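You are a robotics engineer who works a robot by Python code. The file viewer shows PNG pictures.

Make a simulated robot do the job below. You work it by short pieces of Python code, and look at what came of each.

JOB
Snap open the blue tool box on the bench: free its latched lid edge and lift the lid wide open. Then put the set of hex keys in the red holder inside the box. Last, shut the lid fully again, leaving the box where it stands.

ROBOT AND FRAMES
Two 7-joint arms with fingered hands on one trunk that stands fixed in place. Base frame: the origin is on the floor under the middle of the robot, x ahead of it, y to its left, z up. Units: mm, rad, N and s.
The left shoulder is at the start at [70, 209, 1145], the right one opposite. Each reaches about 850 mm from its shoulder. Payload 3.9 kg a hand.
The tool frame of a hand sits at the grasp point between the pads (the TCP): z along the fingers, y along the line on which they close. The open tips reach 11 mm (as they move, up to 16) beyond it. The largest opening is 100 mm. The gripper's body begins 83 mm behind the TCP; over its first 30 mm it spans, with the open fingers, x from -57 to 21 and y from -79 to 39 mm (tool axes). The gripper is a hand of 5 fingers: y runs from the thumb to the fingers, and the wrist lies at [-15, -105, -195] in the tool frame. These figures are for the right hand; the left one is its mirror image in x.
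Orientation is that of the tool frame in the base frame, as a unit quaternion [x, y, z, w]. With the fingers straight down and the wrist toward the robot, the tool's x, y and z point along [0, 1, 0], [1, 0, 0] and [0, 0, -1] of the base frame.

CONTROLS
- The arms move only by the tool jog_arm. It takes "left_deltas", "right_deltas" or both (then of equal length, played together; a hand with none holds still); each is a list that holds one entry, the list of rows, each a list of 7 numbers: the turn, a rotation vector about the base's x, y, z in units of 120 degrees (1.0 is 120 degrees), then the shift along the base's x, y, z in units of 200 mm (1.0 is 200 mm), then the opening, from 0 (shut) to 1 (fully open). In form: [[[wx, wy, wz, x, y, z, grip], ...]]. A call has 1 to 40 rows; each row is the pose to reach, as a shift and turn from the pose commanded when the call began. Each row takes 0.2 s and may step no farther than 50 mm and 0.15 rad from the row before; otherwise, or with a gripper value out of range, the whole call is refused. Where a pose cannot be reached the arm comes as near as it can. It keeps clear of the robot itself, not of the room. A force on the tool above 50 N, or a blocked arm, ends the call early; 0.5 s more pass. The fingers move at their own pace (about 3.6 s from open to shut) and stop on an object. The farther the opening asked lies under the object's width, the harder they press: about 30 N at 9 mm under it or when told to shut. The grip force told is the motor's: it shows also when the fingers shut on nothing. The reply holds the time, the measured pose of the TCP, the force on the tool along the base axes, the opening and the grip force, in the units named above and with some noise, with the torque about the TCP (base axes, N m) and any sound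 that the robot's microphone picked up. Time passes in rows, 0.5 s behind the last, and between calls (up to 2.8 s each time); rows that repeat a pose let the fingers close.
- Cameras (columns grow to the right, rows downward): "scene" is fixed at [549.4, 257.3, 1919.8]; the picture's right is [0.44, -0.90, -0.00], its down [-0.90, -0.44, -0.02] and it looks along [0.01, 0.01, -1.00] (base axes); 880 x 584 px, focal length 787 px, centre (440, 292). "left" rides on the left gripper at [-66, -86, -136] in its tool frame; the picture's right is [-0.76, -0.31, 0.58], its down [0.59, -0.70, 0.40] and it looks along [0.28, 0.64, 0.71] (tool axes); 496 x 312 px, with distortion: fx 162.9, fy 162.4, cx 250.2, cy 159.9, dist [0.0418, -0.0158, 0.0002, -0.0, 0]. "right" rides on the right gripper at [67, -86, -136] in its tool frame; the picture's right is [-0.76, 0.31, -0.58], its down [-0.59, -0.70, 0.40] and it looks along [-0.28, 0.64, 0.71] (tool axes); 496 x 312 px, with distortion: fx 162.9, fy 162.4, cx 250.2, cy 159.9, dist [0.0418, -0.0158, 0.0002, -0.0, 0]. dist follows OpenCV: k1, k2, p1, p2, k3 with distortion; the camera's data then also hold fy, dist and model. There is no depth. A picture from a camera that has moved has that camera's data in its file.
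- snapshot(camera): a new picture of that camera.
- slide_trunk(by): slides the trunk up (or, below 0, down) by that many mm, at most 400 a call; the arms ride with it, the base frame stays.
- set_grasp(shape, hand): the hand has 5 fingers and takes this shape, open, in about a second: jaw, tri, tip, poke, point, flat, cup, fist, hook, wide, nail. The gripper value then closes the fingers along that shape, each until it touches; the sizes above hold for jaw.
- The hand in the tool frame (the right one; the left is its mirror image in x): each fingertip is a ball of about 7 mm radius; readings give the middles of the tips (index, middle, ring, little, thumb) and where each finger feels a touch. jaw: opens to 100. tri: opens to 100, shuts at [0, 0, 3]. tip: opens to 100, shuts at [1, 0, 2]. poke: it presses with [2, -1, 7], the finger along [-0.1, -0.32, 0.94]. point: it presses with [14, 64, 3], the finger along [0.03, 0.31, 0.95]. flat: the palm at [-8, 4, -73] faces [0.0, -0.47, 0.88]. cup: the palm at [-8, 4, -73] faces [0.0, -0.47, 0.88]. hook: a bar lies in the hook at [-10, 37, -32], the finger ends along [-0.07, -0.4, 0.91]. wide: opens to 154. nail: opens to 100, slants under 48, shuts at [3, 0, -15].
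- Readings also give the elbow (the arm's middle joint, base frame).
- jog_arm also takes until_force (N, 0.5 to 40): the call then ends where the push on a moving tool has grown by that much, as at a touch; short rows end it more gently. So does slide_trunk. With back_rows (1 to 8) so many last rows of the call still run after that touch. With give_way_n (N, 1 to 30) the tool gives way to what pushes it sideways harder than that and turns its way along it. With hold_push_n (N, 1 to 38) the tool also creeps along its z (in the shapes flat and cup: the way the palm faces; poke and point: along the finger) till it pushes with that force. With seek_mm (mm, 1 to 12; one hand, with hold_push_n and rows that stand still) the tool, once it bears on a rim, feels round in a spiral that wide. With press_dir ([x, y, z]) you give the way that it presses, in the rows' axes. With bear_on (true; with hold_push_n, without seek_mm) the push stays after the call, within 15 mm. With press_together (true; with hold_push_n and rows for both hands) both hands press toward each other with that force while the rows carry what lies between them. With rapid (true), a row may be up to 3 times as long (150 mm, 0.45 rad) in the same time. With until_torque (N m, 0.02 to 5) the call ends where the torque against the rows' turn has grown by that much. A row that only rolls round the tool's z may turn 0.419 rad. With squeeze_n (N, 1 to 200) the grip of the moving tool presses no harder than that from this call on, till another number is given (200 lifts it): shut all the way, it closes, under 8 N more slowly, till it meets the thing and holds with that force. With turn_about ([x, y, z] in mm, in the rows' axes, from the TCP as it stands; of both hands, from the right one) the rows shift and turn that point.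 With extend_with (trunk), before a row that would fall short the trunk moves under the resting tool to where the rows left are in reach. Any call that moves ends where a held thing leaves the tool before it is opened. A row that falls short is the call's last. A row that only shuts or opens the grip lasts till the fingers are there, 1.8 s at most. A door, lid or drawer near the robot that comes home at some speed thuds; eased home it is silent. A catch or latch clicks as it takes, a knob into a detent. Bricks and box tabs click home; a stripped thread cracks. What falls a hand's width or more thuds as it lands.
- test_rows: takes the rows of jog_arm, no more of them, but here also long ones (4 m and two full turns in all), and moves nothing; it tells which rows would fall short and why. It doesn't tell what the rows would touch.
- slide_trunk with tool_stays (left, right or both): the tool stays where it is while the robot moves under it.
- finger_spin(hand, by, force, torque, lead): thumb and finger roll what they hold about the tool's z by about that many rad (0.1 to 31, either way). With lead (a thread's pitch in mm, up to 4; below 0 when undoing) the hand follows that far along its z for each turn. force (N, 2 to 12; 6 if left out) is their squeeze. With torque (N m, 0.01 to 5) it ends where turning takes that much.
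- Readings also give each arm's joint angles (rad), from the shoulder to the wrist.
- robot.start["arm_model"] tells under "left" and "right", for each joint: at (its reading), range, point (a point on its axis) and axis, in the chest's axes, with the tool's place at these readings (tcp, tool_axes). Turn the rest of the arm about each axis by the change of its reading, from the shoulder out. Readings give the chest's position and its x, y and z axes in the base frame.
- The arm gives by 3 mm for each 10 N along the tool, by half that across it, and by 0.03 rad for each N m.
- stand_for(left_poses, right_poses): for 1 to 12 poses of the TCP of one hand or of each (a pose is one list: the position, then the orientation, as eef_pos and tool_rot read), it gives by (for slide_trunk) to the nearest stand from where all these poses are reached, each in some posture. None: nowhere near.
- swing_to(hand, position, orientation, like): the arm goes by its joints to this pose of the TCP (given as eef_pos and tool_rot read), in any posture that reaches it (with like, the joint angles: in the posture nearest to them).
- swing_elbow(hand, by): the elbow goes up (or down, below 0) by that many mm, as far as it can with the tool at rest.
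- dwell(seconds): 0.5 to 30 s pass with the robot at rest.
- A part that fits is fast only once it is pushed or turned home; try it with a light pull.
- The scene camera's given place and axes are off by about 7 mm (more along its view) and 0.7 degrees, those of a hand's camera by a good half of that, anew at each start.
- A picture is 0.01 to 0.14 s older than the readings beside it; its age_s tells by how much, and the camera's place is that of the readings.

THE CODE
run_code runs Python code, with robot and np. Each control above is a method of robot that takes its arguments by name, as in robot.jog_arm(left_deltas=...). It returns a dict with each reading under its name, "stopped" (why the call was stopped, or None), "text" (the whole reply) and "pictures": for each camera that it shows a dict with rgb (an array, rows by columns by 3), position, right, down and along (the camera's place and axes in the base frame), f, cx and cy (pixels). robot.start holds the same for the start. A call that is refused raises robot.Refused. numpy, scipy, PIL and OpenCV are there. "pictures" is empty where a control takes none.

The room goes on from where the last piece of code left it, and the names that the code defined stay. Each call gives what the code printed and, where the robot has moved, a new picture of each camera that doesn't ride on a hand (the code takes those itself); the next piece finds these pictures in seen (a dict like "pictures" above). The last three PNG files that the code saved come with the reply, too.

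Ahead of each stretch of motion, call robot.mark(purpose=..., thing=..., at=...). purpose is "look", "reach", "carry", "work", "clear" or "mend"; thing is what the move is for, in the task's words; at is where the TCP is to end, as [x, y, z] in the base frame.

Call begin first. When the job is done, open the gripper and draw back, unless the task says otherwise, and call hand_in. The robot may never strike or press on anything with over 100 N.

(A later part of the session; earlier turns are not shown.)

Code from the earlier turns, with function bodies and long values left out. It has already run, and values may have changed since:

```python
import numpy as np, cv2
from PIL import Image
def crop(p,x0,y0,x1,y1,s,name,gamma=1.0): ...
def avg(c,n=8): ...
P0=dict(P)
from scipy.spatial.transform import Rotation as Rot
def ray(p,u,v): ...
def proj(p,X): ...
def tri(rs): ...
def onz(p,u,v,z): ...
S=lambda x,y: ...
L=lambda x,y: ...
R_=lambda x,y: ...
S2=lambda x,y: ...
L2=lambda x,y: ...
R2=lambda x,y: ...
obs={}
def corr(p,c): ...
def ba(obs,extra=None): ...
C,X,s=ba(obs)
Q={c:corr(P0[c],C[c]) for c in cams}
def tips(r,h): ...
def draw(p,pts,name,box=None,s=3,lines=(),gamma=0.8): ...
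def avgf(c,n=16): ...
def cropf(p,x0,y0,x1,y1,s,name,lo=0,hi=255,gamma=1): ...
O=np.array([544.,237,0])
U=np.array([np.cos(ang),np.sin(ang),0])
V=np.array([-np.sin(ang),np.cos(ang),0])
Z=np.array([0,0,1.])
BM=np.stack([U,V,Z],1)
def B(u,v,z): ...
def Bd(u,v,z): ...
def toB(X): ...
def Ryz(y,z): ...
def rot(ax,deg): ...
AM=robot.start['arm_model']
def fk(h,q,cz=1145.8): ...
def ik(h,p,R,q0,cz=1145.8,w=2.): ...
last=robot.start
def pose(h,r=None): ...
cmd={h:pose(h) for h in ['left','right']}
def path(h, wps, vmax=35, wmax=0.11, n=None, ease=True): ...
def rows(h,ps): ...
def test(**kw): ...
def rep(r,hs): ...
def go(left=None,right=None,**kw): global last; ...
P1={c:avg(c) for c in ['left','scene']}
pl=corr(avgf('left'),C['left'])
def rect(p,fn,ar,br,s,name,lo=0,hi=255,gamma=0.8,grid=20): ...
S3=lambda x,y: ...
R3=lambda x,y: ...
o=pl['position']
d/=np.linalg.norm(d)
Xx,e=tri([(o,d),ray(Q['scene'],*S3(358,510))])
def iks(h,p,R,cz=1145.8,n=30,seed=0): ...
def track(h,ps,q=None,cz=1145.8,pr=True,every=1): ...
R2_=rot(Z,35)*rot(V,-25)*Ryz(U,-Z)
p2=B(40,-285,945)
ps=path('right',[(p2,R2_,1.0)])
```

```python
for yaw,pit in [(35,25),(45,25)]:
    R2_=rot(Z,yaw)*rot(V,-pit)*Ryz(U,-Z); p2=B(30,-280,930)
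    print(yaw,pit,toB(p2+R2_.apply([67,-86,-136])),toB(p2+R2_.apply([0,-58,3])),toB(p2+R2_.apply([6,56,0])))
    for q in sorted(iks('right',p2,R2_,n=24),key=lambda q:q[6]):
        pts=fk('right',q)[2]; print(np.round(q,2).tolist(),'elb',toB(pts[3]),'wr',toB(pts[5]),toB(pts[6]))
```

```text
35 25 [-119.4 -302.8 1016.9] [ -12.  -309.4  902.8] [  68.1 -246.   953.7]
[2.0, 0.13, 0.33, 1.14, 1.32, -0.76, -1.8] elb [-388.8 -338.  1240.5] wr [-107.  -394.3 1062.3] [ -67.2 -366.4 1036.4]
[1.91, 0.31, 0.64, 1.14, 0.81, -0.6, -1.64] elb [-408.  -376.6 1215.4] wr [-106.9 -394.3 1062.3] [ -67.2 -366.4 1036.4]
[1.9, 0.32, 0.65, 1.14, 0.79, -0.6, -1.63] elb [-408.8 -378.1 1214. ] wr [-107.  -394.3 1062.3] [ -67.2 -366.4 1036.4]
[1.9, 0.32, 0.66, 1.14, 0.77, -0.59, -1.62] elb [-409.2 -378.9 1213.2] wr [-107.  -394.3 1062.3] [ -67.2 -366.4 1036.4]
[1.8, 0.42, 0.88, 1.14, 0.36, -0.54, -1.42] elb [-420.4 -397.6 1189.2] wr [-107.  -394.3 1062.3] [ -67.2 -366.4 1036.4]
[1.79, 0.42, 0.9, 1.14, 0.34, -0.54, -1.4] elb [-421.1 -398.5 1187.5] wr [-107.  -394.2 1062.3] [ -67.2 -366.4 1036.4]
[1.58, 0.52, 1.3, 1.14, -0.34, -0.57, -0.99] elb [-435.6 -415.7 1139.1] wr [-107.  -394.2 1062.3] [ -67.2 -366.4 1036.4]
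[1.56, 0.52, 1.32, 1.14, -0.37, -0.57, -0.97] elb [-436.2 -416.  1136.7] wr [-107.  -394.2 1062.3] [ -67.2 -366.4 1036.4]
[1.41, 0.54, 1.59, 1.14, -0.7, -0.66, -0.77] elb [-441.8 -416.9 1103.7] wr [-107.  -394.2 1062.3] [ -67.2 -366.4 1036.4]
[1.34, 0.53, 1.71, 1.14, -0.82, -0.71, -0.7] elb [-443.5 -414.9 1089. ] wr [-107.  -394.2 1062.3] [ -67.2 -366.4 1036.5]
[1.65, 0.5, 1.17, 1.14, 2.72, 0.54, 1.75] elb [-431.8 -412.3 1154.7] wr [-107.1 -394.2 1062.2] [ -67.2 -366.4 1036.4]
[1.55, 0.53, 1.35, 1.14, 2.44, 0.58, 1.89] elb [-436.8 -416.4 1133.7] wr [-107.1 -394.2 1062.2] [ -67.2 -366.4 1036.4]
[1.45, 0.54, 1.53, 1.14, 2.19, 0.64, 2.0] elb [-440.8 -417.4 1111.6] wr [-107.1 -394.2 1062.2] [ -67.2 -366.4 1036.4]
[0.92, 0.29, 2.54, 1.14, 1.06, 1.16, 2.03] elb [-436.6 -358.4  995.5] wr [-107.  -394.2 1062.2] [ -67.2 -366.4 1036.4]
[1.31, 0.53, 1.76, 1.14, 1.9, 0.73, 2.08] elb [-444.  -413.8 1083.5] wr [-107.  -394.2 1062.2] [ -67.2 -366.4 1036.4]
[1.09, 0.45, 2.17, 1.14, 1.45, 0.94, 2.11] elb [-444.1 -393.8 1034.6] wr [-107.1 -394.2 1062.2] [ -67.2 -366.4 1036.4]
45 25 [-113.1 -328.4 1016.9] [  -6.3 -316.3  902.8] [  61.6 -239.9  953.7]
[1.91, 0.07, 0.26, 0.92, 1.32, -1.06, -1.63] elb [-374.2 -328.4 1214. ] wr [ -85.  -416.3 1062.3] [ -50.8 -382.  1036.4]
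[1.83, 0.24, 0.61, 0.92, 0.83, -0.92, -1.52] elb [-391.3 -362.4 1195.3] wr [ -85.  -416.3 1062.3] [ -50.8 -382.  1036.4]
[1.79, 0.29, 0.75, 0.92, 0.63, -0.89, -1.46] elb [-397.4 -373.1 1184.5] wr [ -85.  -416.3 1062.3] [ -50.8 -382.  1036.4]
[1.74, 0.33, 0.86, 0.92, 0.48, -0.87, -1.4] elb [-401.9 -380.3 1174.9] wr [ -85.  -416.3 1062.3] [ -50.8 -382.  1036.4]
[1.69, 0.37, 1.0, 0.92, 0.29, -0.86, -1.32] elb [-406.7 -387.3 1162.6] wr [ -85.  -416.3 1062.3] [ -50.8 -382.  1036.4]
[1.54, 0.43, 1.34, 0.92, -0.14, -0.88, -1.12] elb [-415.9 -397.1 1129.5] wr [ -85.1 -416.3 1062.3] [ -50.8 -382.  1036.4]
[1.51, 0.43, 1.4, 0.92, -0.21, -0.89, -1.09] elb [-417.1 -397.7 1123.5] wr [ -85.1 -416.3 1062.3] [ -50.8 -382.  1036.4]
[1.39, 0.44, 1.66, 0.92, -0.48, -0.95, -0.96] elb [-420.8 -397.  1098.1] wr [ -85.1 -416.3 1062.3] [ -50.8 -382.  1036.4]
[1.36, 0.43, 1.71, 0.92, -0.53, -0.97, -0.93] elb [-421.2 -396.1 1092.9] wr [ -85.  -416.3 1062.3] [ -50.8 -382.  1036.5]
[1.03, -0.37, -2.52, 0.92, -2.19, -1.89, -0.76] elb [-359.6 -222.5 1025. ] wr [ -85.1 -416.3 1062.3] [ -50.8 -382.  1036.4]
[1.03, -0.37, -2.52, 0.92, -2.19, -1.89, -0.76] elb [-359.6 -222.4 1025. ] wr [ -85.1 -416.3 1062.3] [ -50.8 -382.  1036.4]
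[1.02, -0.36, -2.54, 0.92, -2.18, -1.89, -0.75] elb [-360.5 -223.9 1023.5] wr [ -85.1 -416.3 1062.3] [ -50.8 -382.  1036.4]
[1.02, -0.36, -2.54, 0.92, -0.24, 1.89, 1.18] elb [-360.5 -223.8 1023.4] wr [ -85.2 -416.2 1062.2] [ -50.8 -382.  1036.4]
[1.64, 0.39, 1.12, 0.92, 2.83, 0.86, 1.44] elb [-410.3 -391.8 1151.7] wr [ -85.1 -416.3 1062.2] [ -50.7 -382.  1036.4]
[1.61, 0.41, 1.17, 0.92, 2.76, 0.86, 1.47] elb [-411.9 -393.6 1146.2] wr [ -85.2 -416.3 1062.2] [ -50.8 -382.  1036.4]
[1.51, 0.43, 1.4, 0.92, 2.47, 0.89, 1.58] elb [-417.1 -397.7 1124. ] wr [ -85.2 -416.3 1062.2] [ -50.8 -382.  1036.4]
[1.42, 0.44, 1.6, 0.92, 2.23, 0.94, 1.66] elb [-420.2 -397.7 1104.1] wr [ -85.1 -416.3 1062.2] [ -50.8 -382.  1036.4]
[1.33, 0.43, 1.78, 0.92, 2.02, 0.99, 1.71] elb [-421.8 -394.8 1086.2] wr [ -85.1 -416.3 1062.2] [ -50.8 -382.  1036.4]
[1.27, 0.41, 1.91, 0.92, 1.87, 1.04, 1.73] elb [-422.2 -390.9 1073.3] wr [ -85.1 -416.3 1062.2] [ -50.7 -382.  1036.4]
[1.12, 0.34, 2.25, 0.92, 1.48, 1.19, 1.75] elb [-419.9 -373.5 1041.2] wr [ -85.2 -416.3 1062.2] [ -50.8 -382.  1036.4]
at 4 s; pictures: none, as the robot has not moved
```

```python
R2_=rot(Z,40)*rot(V,-25)*Ryz(U,-Z); p2=B(25,-290,935)
q0=np.array(last['right_joint angles'])
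q1,e=ik('right',p2,R2_,np.array([1.75,0.42,0.95,1.14,0.3,-0.6,-1.4])); print(np.round(q1,2).tolist(),e)
for t in np.linspace(0,1,11):
    p,R,pts=fk('right',q0+(q1-q0)*t)
    print(toB(p),'idx',toB(p+R.apply([6,56,0])),'th',toB(p+R.apply([0,-58,3])),'cam',toB(p+R.apply([67,-86,-136])))
```

```text
[1.76, 0.43, 0.94, 1.05, 0.31, -0.71, -1.35] 0.009760659719324319
[-203.8 -164.7 1294.8] idx [-147.5 -164.3 1294.8] th [-261.5 -159.  1291.8] cam [-282.8  -89.7 1430.8]
[-124.9 -198.9 1293. ] idx [ -69.7 -203.1 1303.5] th [-180.4 -188.3 1279.4] cam [-221.8 -118.8 1413.7]
[ -57.1 -233.8 1289.2] idx [  -4.9 -240.9 1309.3] th [-108.7 -220.5 1266.1] cam [-169.6 -148.6 1391.4]
[  -1.2 -265.1 1281.2] idx [  47.  -272.4 1309.5] th [ -48.2 -251.5 1250. ] cam [-127.4 -177.1 1363.2]
[  42.8 -288.8 1266.6] idx [  86.9 -293.9 1301.2] th [  -0.  -277.5 1229. ] cam [ -95.7 -202.8 1328.4]
[  75.1 -302.7 1242.3] idx [ 115.8 -303.2 1281.2] th [  35.5 -296.  1200.4] cam [ -74.6 -225.2 1286.7]
[  95.5 -306.7 1205.7] idx [ 133.8 -300.9 1246.6] th [  57.8 -306.3 1161.5] cam [ -64.2 -244.9 1238.6]
[ 102.7 -302.9 1155. ] idx [ 139.6 -289.7 1195.4] th [  65.5 -310.2 1111. ] cam [ -64.3 -263.2 1185.4]
[  94.7 -295.4 1090.6] idx [ 131.  -274.1 1128. ] th [  57.  -311.1 1049.3] cam [ -74.7 -281.8 1129.3]
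[  69.3 -289.3 1015.3] idx [ 105.2 -259.9 1047.1] th [  30.5 -313.8  979.6] cam [ -94.5 -302.4 1073.7]
[  25. -290.  935.] idx [  60.  -252.8  958.7] th [ -14.3 -323.   907.8] cam [-121.8 -325.7 1021.9]
at 4 s; pictures: none, as the robot has not moved
```

```python
robot.mark(purpose='reach',thing='latched lid edge of the blue tool box',at=p2.tolist())
last=r=robot.swing_to(hand='right',position=p2.tolist(),orientation=R2_.as_quat().tolist(),like=q1.tolist())
rep(r,['right']); print(r['right_joint angles'],r['chest position'])
cmd['right']=pose('right')
PR2=corr(avgf('right'),C['right'])
cropf(PR2,0,0,496,312,3,'a.png',0,255,0.8)
rect(PR2,lambda a,b:(a,0*a-210,b),(-30,400),(960,740),3.5,'b.png',10,240)
```

```text
t 7.5 stopped: None
right tcpB [  24.7 -291.2  933.4] F_B [ 0.2  0.7 -0.6] M [-0.01, 0.0, -0.01] w 100.0 gf 0.1
[1.768, 0.422, 0.918, 1.056, 0.342, -0.714, -1.374] [-0.6, -0.5, 1144.7]
at 8 s; pictures: scene, a.png, b.png
```

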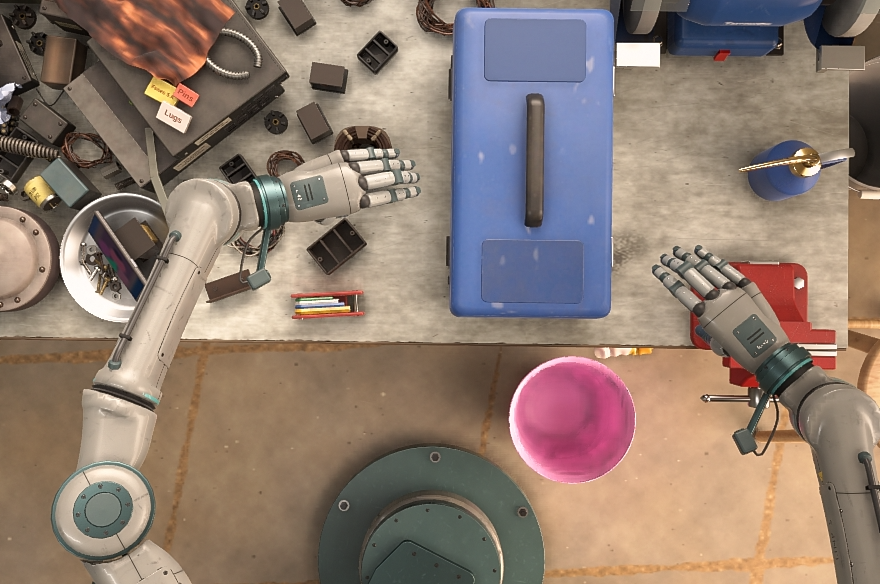

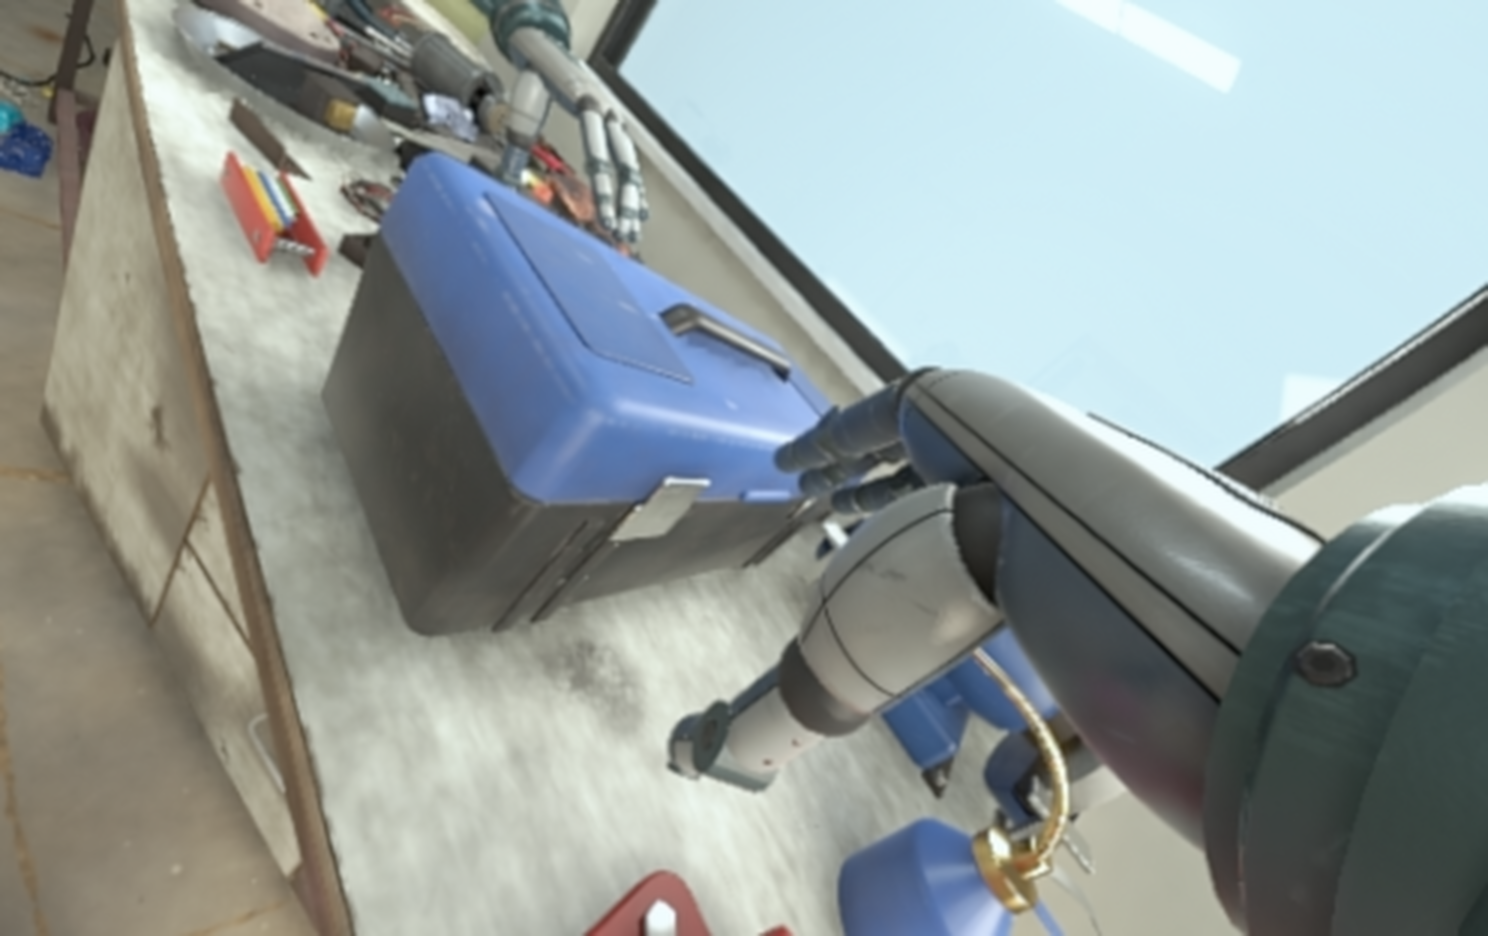

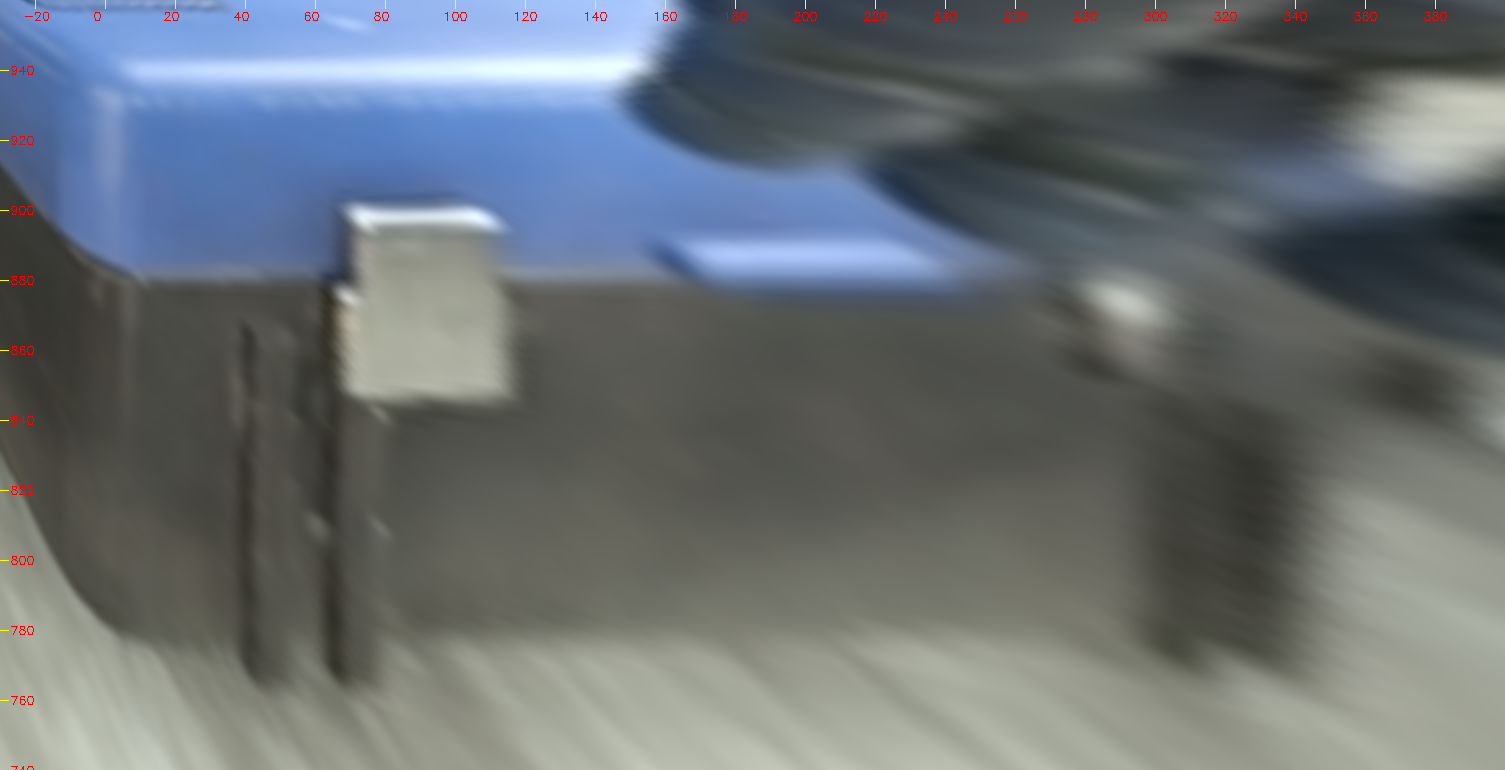

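```python
cropf(PR2,185,145,285,200,14,'a.png',30,220,0.9)
cropf(PR2,60,40,290,225,6,'b.png',10,240,0.9)
PS2=corr(avgf('scene'),C['scene'])
cropf(PS2,590,50,630,290,5,'c.png',30,255,1.2)
print(toB(PR2['position']))
```

```text
[-125.7 -324.9 1023.3]
at 8 s; pictures: a.png, b.png, c.png
```

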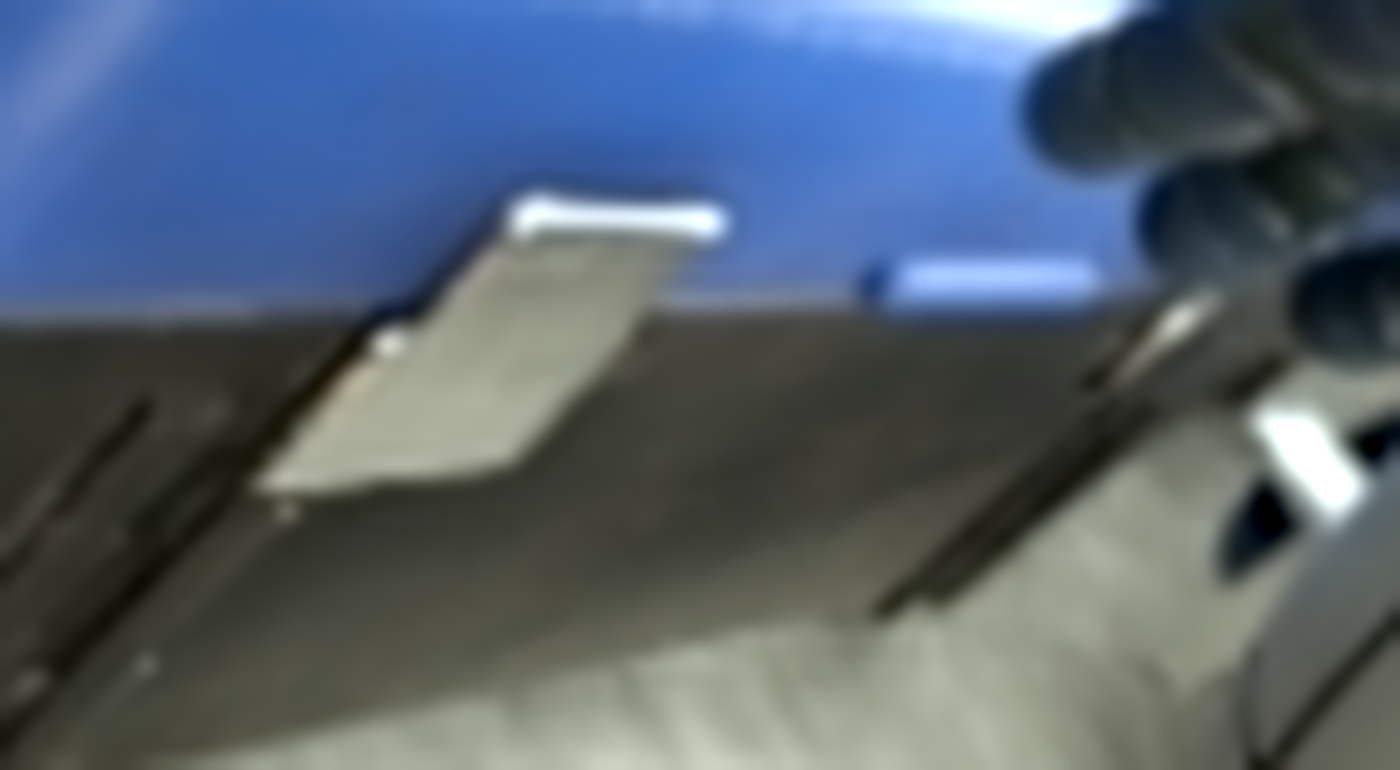

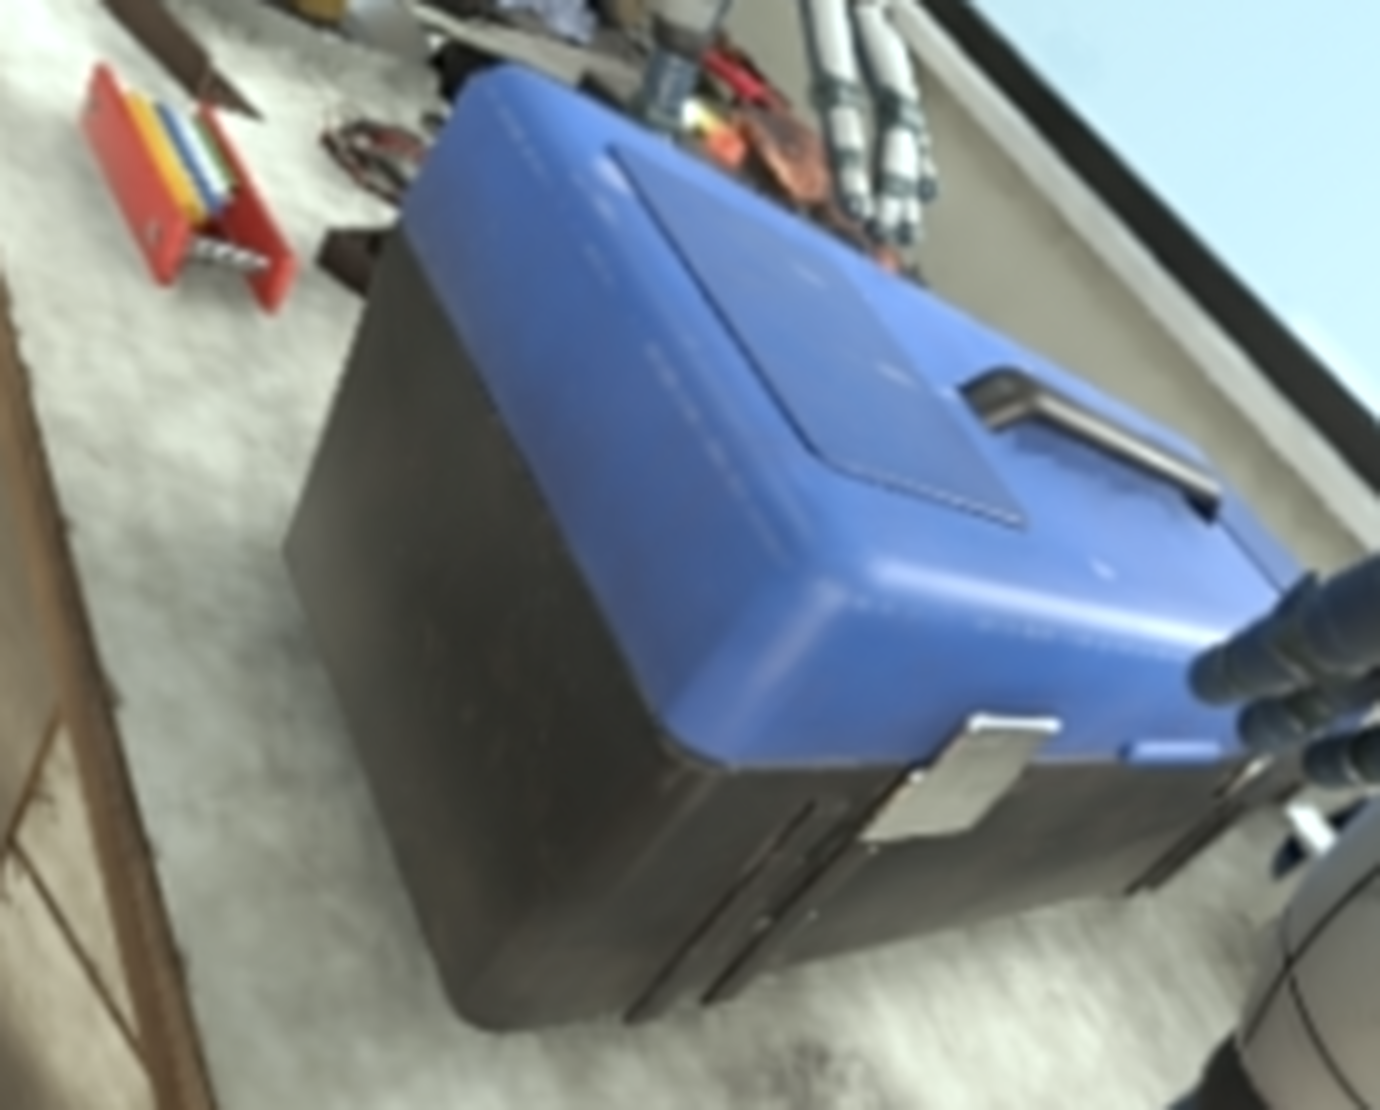

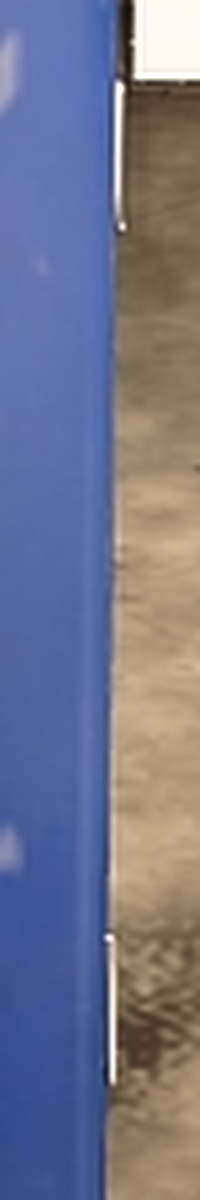

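```python
RL1=avg('left',4); RR2=avg('right',4); rs2=robot.snapshot(camera='scene'); RS2=avg('scene',6)
Rb=lambda x,y:(x/6+60,y/6+40); Ra=lambda x,y:(x/14+185,y/14+145); Sc=lambda x,y:(x/5+590,y/5+50)
for k,uv in {'m2':(1103,570),'m1':(897,373),'m0':(812,275),'m6':(615,172),'c2':(1027,524),'c3':(825,465),'c4':(610,147),'kNL':(103,62),'kFL':(208,100),'kNR':(190,232),'kFR':(295,262)}.items():
    obs[k].append((RR2,'right',Rb(*uv)))
obs['la1']=[(RR2,'right',Ra(518,232)),(P0['scene'],'scene',Sc(116,1083))]
obs['la2']=[(RR2,'right',Ra(725,230)),(P0['scene'],'scene',Sc(116,935))]
obs['c4'].append((P1['left'],'left',(334.0,56.9))); obs['c1'].append((P1['left'],'left',(848/3,293/3)))
Lc=lambda x,y:(x/14+280,y/14+100)
obs['h1']=[(P1['left'],'left',Lc(655,400)),(P0['scene'],'scene',(435+140/12,220+550/12))]
obs['h2']=[(P1['left'],'left',Lc(268,632)),(P0['scene'],'scene',(435+143/12,220+192/12))]
obs['bk1'].append((P1['left'],'left',(1102/3,843/3)))
obs['kFR'].append((P1['left'],'left',(1418/3,815/3)))
obs['bolt']=[(P0['scene'],'scene',S3(261,845)),(P0['right'],'right',R3(245,715)),(RR2,'right',(660/3,915/3))]
obs['dot']=[(P0['scene'],'scene',(435+113/12,220+917/12)),(P1['left'],'left',(1218/3,545/3))]
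def extra(C,XX):
    z=np.array([XX[k][2] for k in ['m0','m1','c1','c2','c3','c4','c5','c6','c7']]+[XX[k][2]+1.5 for k in ['m2','m3','m4','m5','m6']])
    return (z-z.mean())/0.7
C,X,s=ba(obs,extra)
print(s.x[:18].reshape(3,6),np.sqrt(np.mean(s.fun[18:]**2))*.5)
for k in X: print(k,toB(X[k]))
QR=corr(RR2,C['right']); QL=corr(P1['left'],C['left']); QS=corr(RS2,C['scene'])
def onv(p,u,v,vv):
    o,d=ray(p,u,v); return toB(o+d*(vv-toB(o)[1])/(d@V))
def onu(p,u,v,uu):
    o,d=ray(p,u,v); return toB(o+d*(uu-toB(o)[0])/(d@U))
for nm,uv in {'lip in near':(900,262),'lip in far':(1080,260),'lip out near':(892,295),'lip out far':(1102,285),'lip out near low':(880,312),'seam':(760,303),'seam0':(100,318),'latch low near':(290,495),'latch low far':(520,465)}.items():
    print(nm,[onv(QR,*Ra(*uv),vv) for vv in (-205,-210,-215)])
draw(QS,np.vstack([tips(rs2,'left'),tips(rs2,'right')]),'a.png',box=(340,120,760,330),s=4)
draw(QR,np.vstack([tips(rs2,'left'),tips(rs2,'right')]),'b.png',box=(140,20,340,280),s=5)
```

```text
[[ 0.7 -0.2 -0.5 -0.2 -0.1 -2.2]
 [-0.5  0.3  0.5  0.1  0.8  0. ]
 [-1.2 -1.7 -2.  -0.3 -0.7 -2. ]] 2.2235667162475163
m0 [ 71.3 -62.3 935.8]
m1 [  79.9 -104.   935.9]
m2 [ 124.2 -173.1  934.1]
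m3 [201.  -33.3 934.1]
m4 [211.5 -72.4 934.2]
m5 [ 320.1 -168.6  934.1]
m6 [ 14.3 -57.2 934.2]
kFL [ 21.5 231.2 781.3]
kFR [ 30.3 128.3 778. ]
kNL [ -9.4 229.2 780. ]
kNR [ -1.1 124.7 778.9]
nut1 [182.3 393.7 757.5]
nut2 [158.  387.4 757.7]
coil [206.1 243.  767.8]
plate1 [ 60.6 301.5 753.9]
bk1 [ 89.4 149.1 826.2]
bk2 [ 90.2 211.3 773.6]
c1 [ 94.7 -37.1 935.7]
c2 [  95.8 -163.   935.5]
c3 [  20.7 -163.2  934.4]
c4 [ 20.  -38.3 935.2]
c5 [298.6 -35.9 935.6]
c6 [ 299.1 -162.   935.7]
c7 [374.7 -35.6 935.3]
la1 [  68.  -209.7  898.5]
la2 [ 106.5 -209.   899.4]
h1 [ 65.9   7.3 878.5]
h2 [105.3   7.7 877.9]
bolt [  54.9 -372.   777.8]
dot [ 25.7   9.1 755.4]
lip in near [array([ 168.9, -205. ,  888.3]), array([ 156.2, -210. ,  894.2]), array([ 143.6, -215. ,  900.1])]
lip in far [array([ 227.9, -205. ,  889.4]), array([ 212.8, -210. ,  895.3]), array([ 197.6, -215. ,  901.1])]
lip out near [array([ 176.6, -205. ,  880.3]), array([ 163.6, -210. ,  886.5]), array([ 150.6, -215. ,  892.7])]
lip out far [array([ 247.4, -205. ,  882.5]), array([ 231.4, -210. ,  888.6]), array([ 215.4, -215. ,  894.7])]
lip out near low [array([ 178.3, -205. ,  876. ]), array([ 165.3, -210. ,  882.4]), array([ 152.2, -215. ,  888.8])]
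seam [array([ 142.1, -205. ,  878.8]), array([ 130.6, -210. ,  885.1]), array([ 119. , -215. ,  891.4])]
seam0 [array([  27. , -205. ,  878.2]), array([  20.3, -210. ,  884.5]), array([  13.7, -215. ,  890.8])]
latch low near [array([  79.8, -205. ,  841.4]), array([  70.9, -210. ,  849.3]), array([  62. , -215. ,  857.1])]
latch low far [array([ 122.5, -205. ,  842.6]), array([ 111.8, -210. ,  850.4]), array([ 101.1, -215. ,  858.2])]
Traceback (most recent call last):
  File "code16", line 29, in <module>
    draw(QS,np.vstack([tips(rs2,'left'),tips(rs2,'right')]),'a.png',box=(340,120,760,330),s=4)
                       ~~~~^^^^^^^^^^^^
  File "code4", line 47, in tips
    return np.array(r[h+'_eef_pos'])+Rot.from_quat(r[h+'_tool_rot']).apply(np.array(r[h+'_fingertips']))
                    ~^^^^^^^^^^^^^^
KeyError: 'left_eef_pos'
at 8 s; pictures: none, as the robot has not moved
```

```python
obs['bk1'].pop()
C,X,s=ba(obs,extra)
print(s.x[:18].reshape(3,6),np.sqrt(np.mean(s.fun[18:]**2))*.5)
for k in X: print(k,toB(X[k]),[np.round(np.linalg.norm(proj(corr(p,C[c]),X[k])[0]-uv),1).item() for p,c,uv in obs[k]])
QR=corr(RR2,C['right']); QL=corr(P1['left'],C['left']); QS=corr(RS2,C['scene'])
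for nm,uv in {'lip in near':(900,262),'lip in far':(1080,260),'lip out near':(892,295),'lip out far':(1102,285),'lip out near low':(880,312),'seam':(760,303),'seam0':(100,318),'latch low near':(290,495),'latch low far':(520,465)}.items():
    print(nm,[onv(QR,*Ra(*uv),vv) for vv in (-205,-210,-215)])
draw(QS,np.vstack([tips(last,'left'),tips(last,'right')]),'a.png',box=(340,120,760,330),s=4)
draw(QR,np.vstack([tips(last,'left'),tips(last,'right')]),'b.png',box=(140,20,340,280),s=5)
```

```text
[[ 0.7 -0.2 -0.5 -0.2 -0.2 -2.1]
 [ 0.1  0.5  0.4  0.2  0.1 -0.1]
 [-1.3 -1.8 -1.9 -0.3 -0.8 -1.7]] 0.31317749219853636
m0 [ 71.4 -61.7 935.6] [0.1, 0.2, 0.4, 0.2]
m1 [  80.  -103.4  935.6] [0.1, 0.3, 0.2, 0.3]
m2 [ 124.4 -172.5  933.8] [0.2, 0.2, 0.4, 0.3]
m3 [201.2 -32.8 933.8] [0.2, 0.4, 0.3]
m4 [211.7 -71.9 933.9] [0.1, 0.3, 0.2]
m5 [ 320.3 -168.2  933.8] [0.2, 1.0, 0.1]
m6 [ 14.4 -56.6 933.9] [0.1, 0.3, 0.2, 0.3]
kFL [ 21.7 231.9 781.5] [0.1, 0.2, 0.2, 0.1]
kFR [ 30.1 128.8 778.6] [0.7, 0.8, 0.3, 0.3, 0.2]
kNL [ -9.3 229.9 780.2] [0.4, 0.7, 0.2, 0.1]
kNR [ -1.  125.5 778.9] [0.5, 1.4, 0.6, 0.3]
nut1 [182.6 394.4 757.8] [0.2, 0.2, 0.2]
nut2 [158.3 388.  758. ] [0.0, 0.1, 0.1]
coil [206.3 243.6 768.1] [0.1, 0.1, 0.1]
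plate1 [ 60.9 302.2 754.2] [0.0, 0.1, 0.1]
bk1 [137.9 157.6 772.6] [0.1, 0.4, 0.5]
bk2 [ 90.5 212.  773.9] [0.1, 0.3, 0.1]
c1 [ 94.5 -36.6 935.4] [1.3, 0.5, 0.1, 0.4]
c2 [  95.9 -162.5  935.2] [0.9, 1.0, 0.5, 0.9]
c3 [  20.8 -162.5  934.1] [0.6, 1.1, 0.5, 0.6]
c4 [ 19.9 -37.7 934.8] [0.4, 0.3, 0.2, 1.2, 0.1]
c5 [298.8 -35.4 935.3] [0.1, 0.3, 0.4]
c6 [ 299.3 -161.5  935.4] [0.1, 0.5, 0.3]
c7 [374.9 -35.2 935. ] [0.2, 0.7, 0.9]
la1 [  68.  -209.1  898.1] [0.2, 0.2]
la2 [ 106.6 -208.4  899. ] [0.5, 0.3]
h1 [ 65.7   7.9 878. ] [0.1, 0.1]
h2 [105.2   8.3 877.4] [0.1, 0.1]
bolt [  54.8 -371.4  777.4] [0.2, 0.2, 0.1]
dot [ 25.7   9.8 755.7] [0.2, 0.1]
lip in near [array([ 167.5, -205. ,  888.5]), array([ 154.8, -210. ,  894.4]), array([ 142.2, -215. ,  900.3])]
lip in far [array([ 226.3, -205. ,  889.6]), array([ 211.1, -210. ,  895.4]), array([ 196. , -215. ,  901.2])]
lip out near [array([ 175.1, -205. ,  880.5]), array([ 162.2, -210. ,  886.8]), array([ 149.2, -215. ,  893. ])]
lip out far [array([ 245.6, -205. ,  882.6]), array([ 229.6, -210. ,  888.8]), array([ 213.6, -215. ,  894.9])]
lip out near low [array([ 176.8, -205. ,  876.3]), array([ 163.8, -210. ,  882.7]), array([ 150.7, -215. ,  889.1])]
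seam [array([ 140.7, -205. ,  879.1]), array([ 129.2, -210. ,  885.4]), array([ 117.7, -215. ,  891.7])]
seam0 [array([  26.2, -205. ,  878.7]), array([  19.6, -210. ,  885. ]), array([  12.9, -215. ,  891.2])]
latch low near [array([  78.7, -205. ,  842. ]), array([  69.8, -210. ,  849.9]), array([  60.9, -215. ,  857.7])]
latch low far [array([ 121.1, -205. ,  843.2]), array([ 110.5, -210. ,  851. ]), array([  99.8, -215. ,  858.8])]
at 8 s; pictures: a.png, b.png
```

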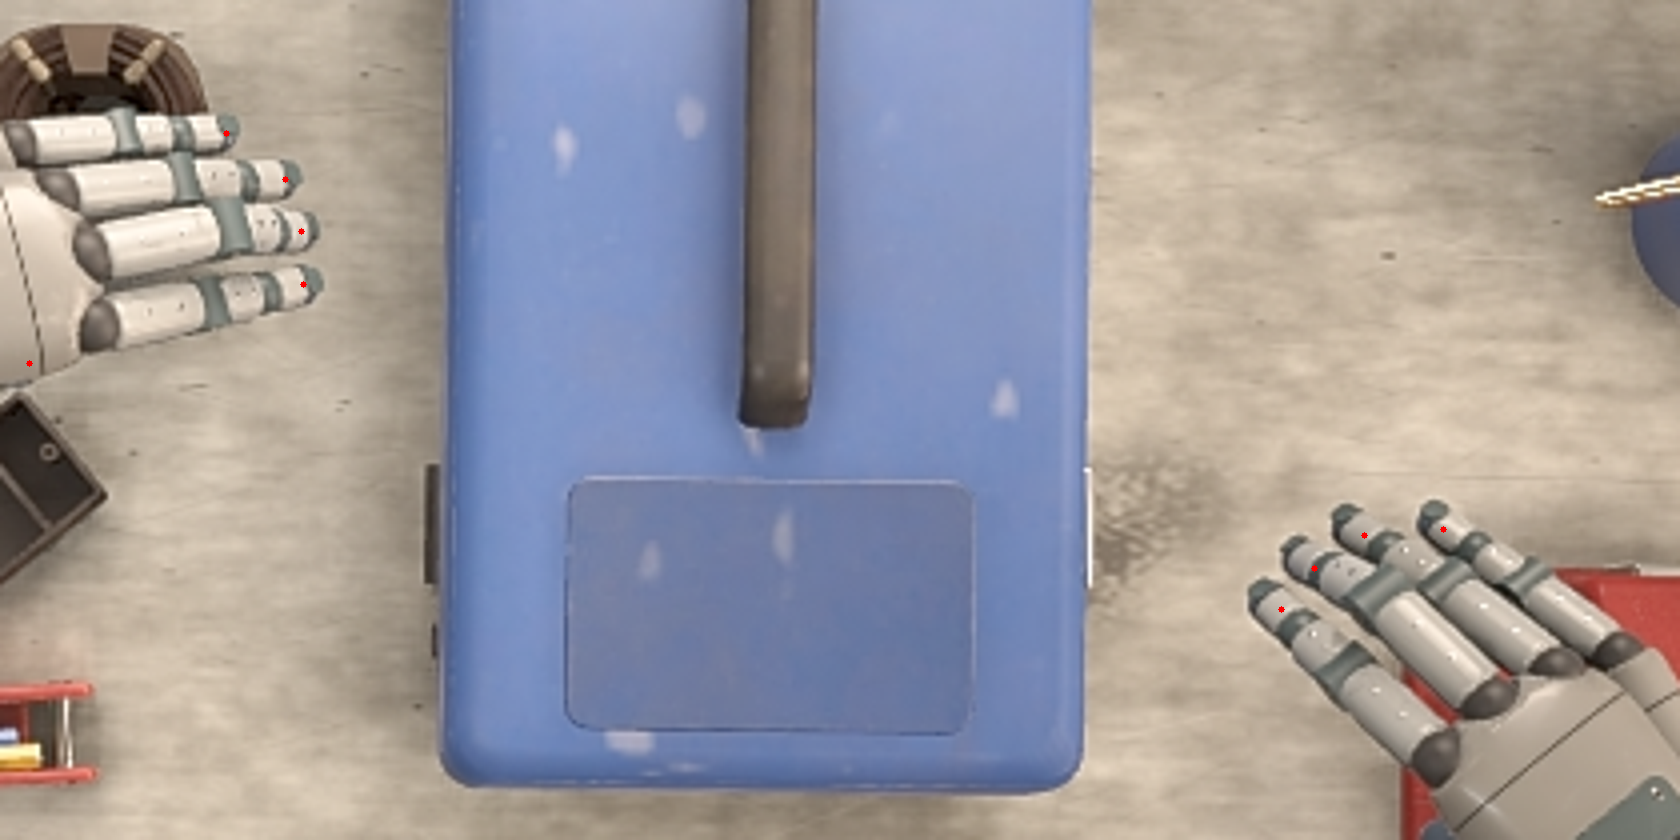

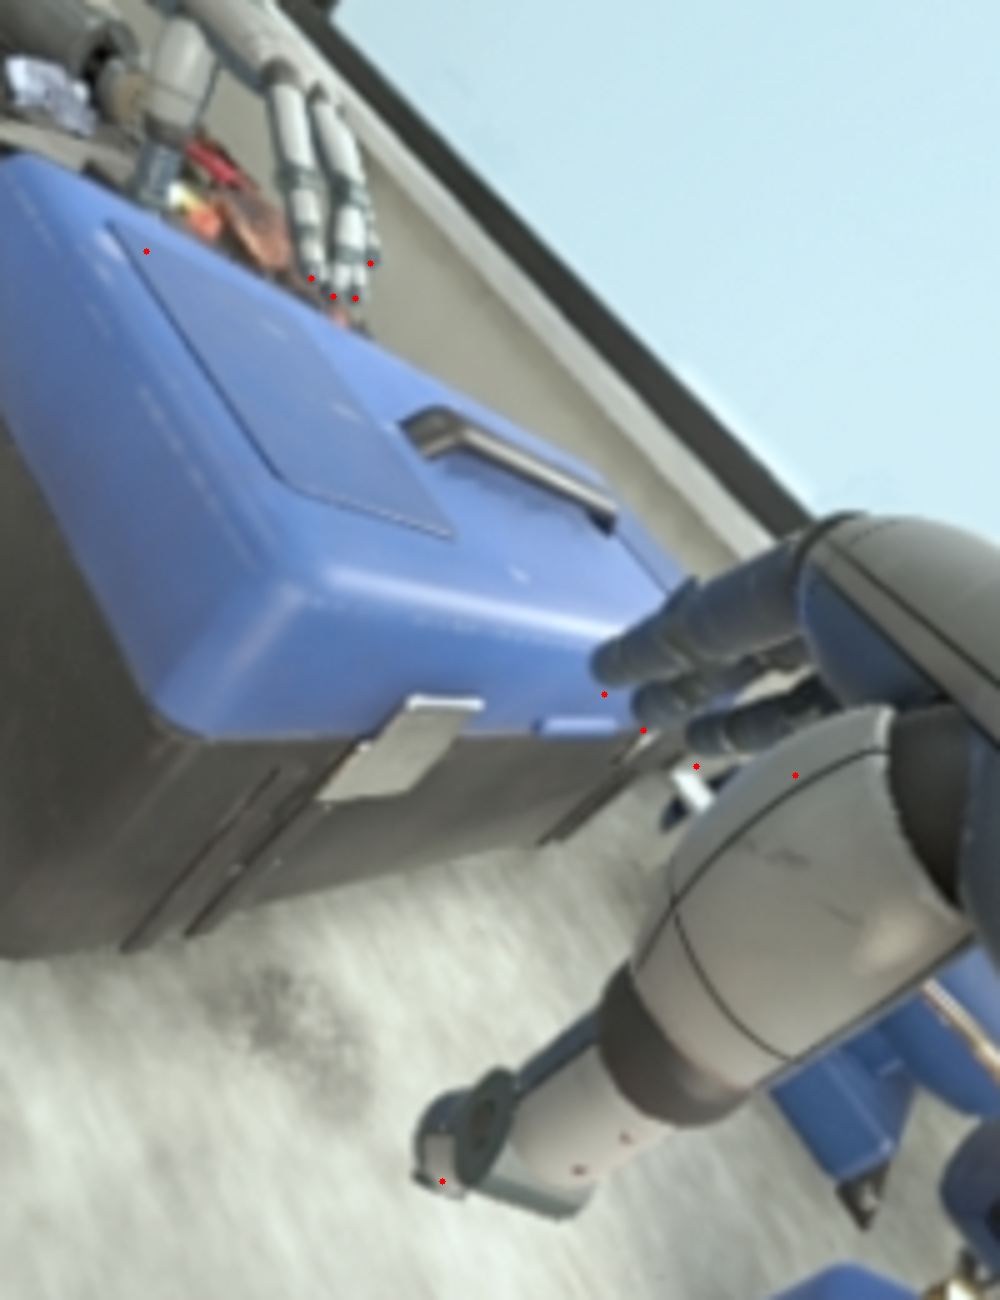

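```python
HV,HZ=5.,877.
def arc(p,R,deg,degR=None):
    h=B(0,HV,HZ); r=rot(U,-deg)
    return h+r.apply(p-h), rot(U,-(deg if degR is None else degR))*R
print(toB(arc(B(0,-205,880),Rot.identity(),90)[0]))
for q4 in [0.05,0.2,0.4,0.6,0.8]:
    q=np.array(last['right_joint angles']); q[3]=q4; pts=fk('right',q)[2]; print(q4,np.linalg.norm(pts[5]-pts[1]))
def Rhandle(th,roll): return rot(U,roll)*rot(V,-th)*Ryz(-V,-Z)
for cz in [1145,1025]:
  for th in [25]:
    Rg=Rhandle(th,14); pg=B(155,-99.5,948)
    print(cz,th,Rg.as_matrix().T@BM)
    ps=path('left',[(pg,Rg,.5)],n=4)+[(*arc(pg,Rg,a),0) for a in range(10,121,10)]
    track('left',ps,cz=cz)
def Rflat(yaw,el,roll=0):
    # hand line (wrist->tip) 50 deg from z toward y
    return rot(Z,yaw)*rot(V,el)*rot(U,roll)*rot(V,-40)*Ryz(U,-Z)
for cz in [1145,1025]:
  for yaw,el in [(25,12),(30,14)]:
    Rr=Rflat(yaw,el); pr=B(178,-211,868)-Rr.apply([14,98,-25])
    print(cz,yaw,el,toB(pr),'cam',toB(pr+Rr.apply([67,-86,-136])))
    track('right',path('right',[(pr,Rr,1)],n=6),cz=cz,every=10)
rect(QL,lambda a,b:(a,0*a-91,b),(260,90),(980,920),8,'b.png',20,220,grid=10)
rect(QS,lambda a,b:(b,a,0*a+949),(-60,-140),(300,100),6,'c.png',20,220,grid=10)
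draw(QL,tips(last,'left'),'a.png',box=(160,90,320,290),s=5)
```

```text
[   0.    8. 1087.]
0.05 626.2889017979857
0.2 627.8235493381028
0.4 624.4130837111378
0.6 614.8018754124854
0.8 599.0877882242517
1145 25 [[ 0.9 -0.1  0.4]
 [-0.  -1.  -0.2]
 [ 0.4  0.2 -0.9]]
0 [1.69, 1.09, 1.07, 1.11, 0.07, -0.95, -1.39] 0.0 elb [-191.   332.3 1149.5] wr [ 114.6  228.6 1048.5]
1 [1.91, 0.9, 0.86, 1.19, -0.24, -0.78, -1.21] 0.0 elb [-173.8  289.5 1192.7] wr [ 107.7  127.7 1098.3]
2 [2.03, 0.6, 0.68, 1.15, -0.41, -0.74, -1.0] 0.0 elb [-164.7  212.5 1234.5] wr [  95.2   20.1 1136. ]
3 [2.04, 0.41, 0.62, 1.05, -0.46, -0.78, -0.9] 0.0 elb [-167.7  160.7 1245.4] wr [  86.2  -41.8 1151. ]
4 [2.07, 0.59, 0.69, 1.18, -0.45, -0.68, -1.01] 0.0 elb [-168.   210.6 1244.6] wr [  86.2    6.5 1155. ]
5 [2.05, 0.77, 0.8, 1.26, -0.4, -0.63, -1.15] 0.0 elb [-172.   258.4 1228.9] wr [  86.2   54.7 1150.5]
6 [1.97, 0.94, 0.94, 1.32, -0.31, -0.61, -1.32] 0.0 elb [-180.1  299.3 1203.1] wr [  86.2  101.5 1137.7]
7 [1.84, 1.08, 1.11, 1.34, -0.13, -0.63, -1.52] 0.0 elb [-191.2  329.8 1174.6] wr [  86.2  145.3 1117. ]
8 [1.67, 1.17, 1.27, 1.34, 0.13, -0.69, -1.75] 0.0 elb [-202.5  349.8 1150.2] wr [  86.2  184.8 1089. ]
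9 [1.5, 1.22, 1.4, 1.3, 0.42, -0.82, -1.94] 0.0 elb [-211.   360.7 1131.4] wr [  86.2  218.9 1054.6]
10 [1.35, 1.23, 1.48, 1.24, 0.71, -0.99, -2.05] 0.0 elb [-214.8  363.5 1114.9] wr [  86.2  246.5 1014.7]
11 [1.2, 1.19, 1.55, 1.14, 0.96, -1.21, -2.07] 0.0 elb [-214.1  358.5 1096.1] wr [ 86.2 266.8 970.7]
12 [1.06, 1.12, 1.64, 1.0, 1.18, -1.44, -2.01] 0.0 elb [-210.7  345.1 1071.6] wr [ 86.2 279.  923.8]
13 [0.92, 1.0, 1.74, 0.81, 1.35, -1.68, -1.88] 0.0 elb [-206.9  320.6 1039.8] wr [ 86.2 283.  875.5]
14 [0.84, 0.79, 1.88, 0.49, 1.49, -1.94, -1.64] 0.1 elb [-202.7  272.3 1003.1] wr [ 86.1 278.5 827.3]
15 [0.82, 0.59, 2.01, 0.19, 1.62, -2.12, -1.41] 11.2 elb [-203.1  220.5  980.6] wr [ 71.8 264.7 788.8]
1025 25 [[ 0.9 -0.1  0.4]
 [-0.  -1.  -0.2]
 [ 0.4  0.2 -0.9]]
0 [1.97, 1.13, 1.05, 1.16, -0.1, -1.08, -1.06] 0.0 elb [-202.5  344.2 1068.4] wr [ 114.6  228.6 1048.5]
1 [2.1, 0.91, 0.93, 1.17, -0.34, -1.02, -0.92] 0.0 elb [-185.5  295.9 1108.1] wr [ 107.7  127.7 1098.3]
2 [2.14, 0.62, 0.85, 1.07, -0.47, -1.06, -0.79] 0.0 elb [-176.5  221.2 1142.2] wr [  95.2   20.1 1136. ]
3 [2.13, 0.44, 0.83, 0.94, -0.5, -1.13, -0.74] 0.0 elb [-177.5  169.9 1150.1] wr [  86.1  -41.8 1151. ]
4 [2.16, 0.6, 0.87, 1.07, -0.49, -1.02, -0.81] 0.0 elb [-179.2  215.9 1149.5] wr [  86.2    6.5 1155. ]
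5 [2.17, 0.76, 0.94, 1.17, -0.46, -0.92, -0.89] 0.0 elb [-183.2  258.8 1138.1] wr [  86.2   54.8 1150.5]
6 [2.14, 0.91, 1.01, 1.25, -0.4, -0.85, -1.01] 0.0 elb [-189.3  296.5 1118.3] wr [  86.2  101.5 1137.7]
7 [2.07, 1.05, 1.11, 1.3, -0.28, -0.8, -1.15] 0.0 elb [-197.7  327.5 1093.7] wr [  86.2  145.3 1117. ]
8 [1.96, 1.16, 1.22, 1.33, -0.1, -0.78, -1.34] 0.0 elb [-207.5  351.1 1068.9] wr [  86.2  184.8 1089. ]
9 [1.82, 1.24, 1.33, 1.34, 0.16, -0.8, -1.55] 0.0 elb [-217.4  367.7 1047.6] wr [  86.2  218.9 1054.6]
10 [1.67, 1.3, 1.41, 1.33, 0.47, -0.88, -1.76] 0.0 elb [-225.   377.7 1031. ] wr [  86.2  246.5 1014.7]
11 [1.53, 1.31, 1.47, 1.3, 0.78, -1.01, -1.91] 0.0 elb [-228.5  381.3 1017.5] wr [ 86.2 266.8 970.7]
12 [1.38, 1.3, 1.51, 1.24, 1.06, -1.2, -1.98] 0.0 elb [-226.9  378.6 1003.6] wr [ 86.2 279.1 923.8]
13 [1.24, 1.25, 1.56, 1.17, 1.31, -1.4, -1.97] 0.0 elb [-221.4  369.7  986. ] wr [ 86.2 283.  875.5]
14 [1.1, 1.17, 1.64, 1.07, 1.52, -1.61, -1.91] 0.0 elb [-214.3  354.4  962.5] wr [ 86.2 278.5 827.3]
15 [0.97, 1.05, 1.74, 0.94, 1.7, -1.8, -1.79] 0.0 elb [-208.3  331.8  933. ] wr [ 86.2 265.7 780.5]
1145 25 12 [ 116.1 -255.3  799.9] cam [ -38.9 -253.6  879.6]
0 [1.73, 0.4, 0.93, 1.02, 0.35, -0.69, -1.39] 0.0 elb [-414.  -394.1 1171.2] wr [ -97.3 -411.9 1054. ]
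5 [1.26, -0.1, 1.04, 0.19, 0.41, -0.62, -1.48] 7.2 elb [-358.9 -261.8 1043.2] wr [ -52.5 -341.6  924.3]
1145 30 14 [ 118.2 -261.7  802.6] cam [ -33.9 -272.1  887.1]
0 [1.73, 0.39, 0.93, 1.01, 0.35, -0.71, -1.39] 0.0 elb [-412.9 -393.  1170.8] wr [ -96.  -413.2 1054.7]
5 [1.28, -0.09, 1.02, 0.19, 0.38, -0.69, -1.44] 18.4 elb [-358.1 -266.2 1048.2] wr [ -50.9 -351.2  935.4]
1025 25 12 [ 116.1 -255.3  799.9] cam [ -38.9 -253.6  879.6]
0 [1.99, 0.4, 0.86, 1.07, 0.34, -0.78, -1.15] 0.0 elb [-428.5 -388.4 1118.3] wr [ -97.3 -411.9 1054. ]
5 [1.63, 0.13, 0.94, 0.73, 0.35, -0.44, -1.32] 0.0 elb [-366.7 -331.6 1024.8] wr [ -44.6 -346.8  922.8]
1025 30 14 [ 118.2 -261.7  802.6] cam [ -33.9 -272.1  887.1]
0 [1.98, 0.39, 0.86, 1.06, 0.34, -0.8, -1.14] 0.0 elb [-427.3 -387.6 1117.5] wr [ -96.  -413.2 1054.7]
5 [1.57, 0.02, 0.9, 0.45, 0.37, -0.72, -1.19] 0.0 elb [-354.5 -304.7 1006.6] wr [ -30.2 -364.7  931.8]
at 8 s; pictures: b.png, c.png, a.png
```

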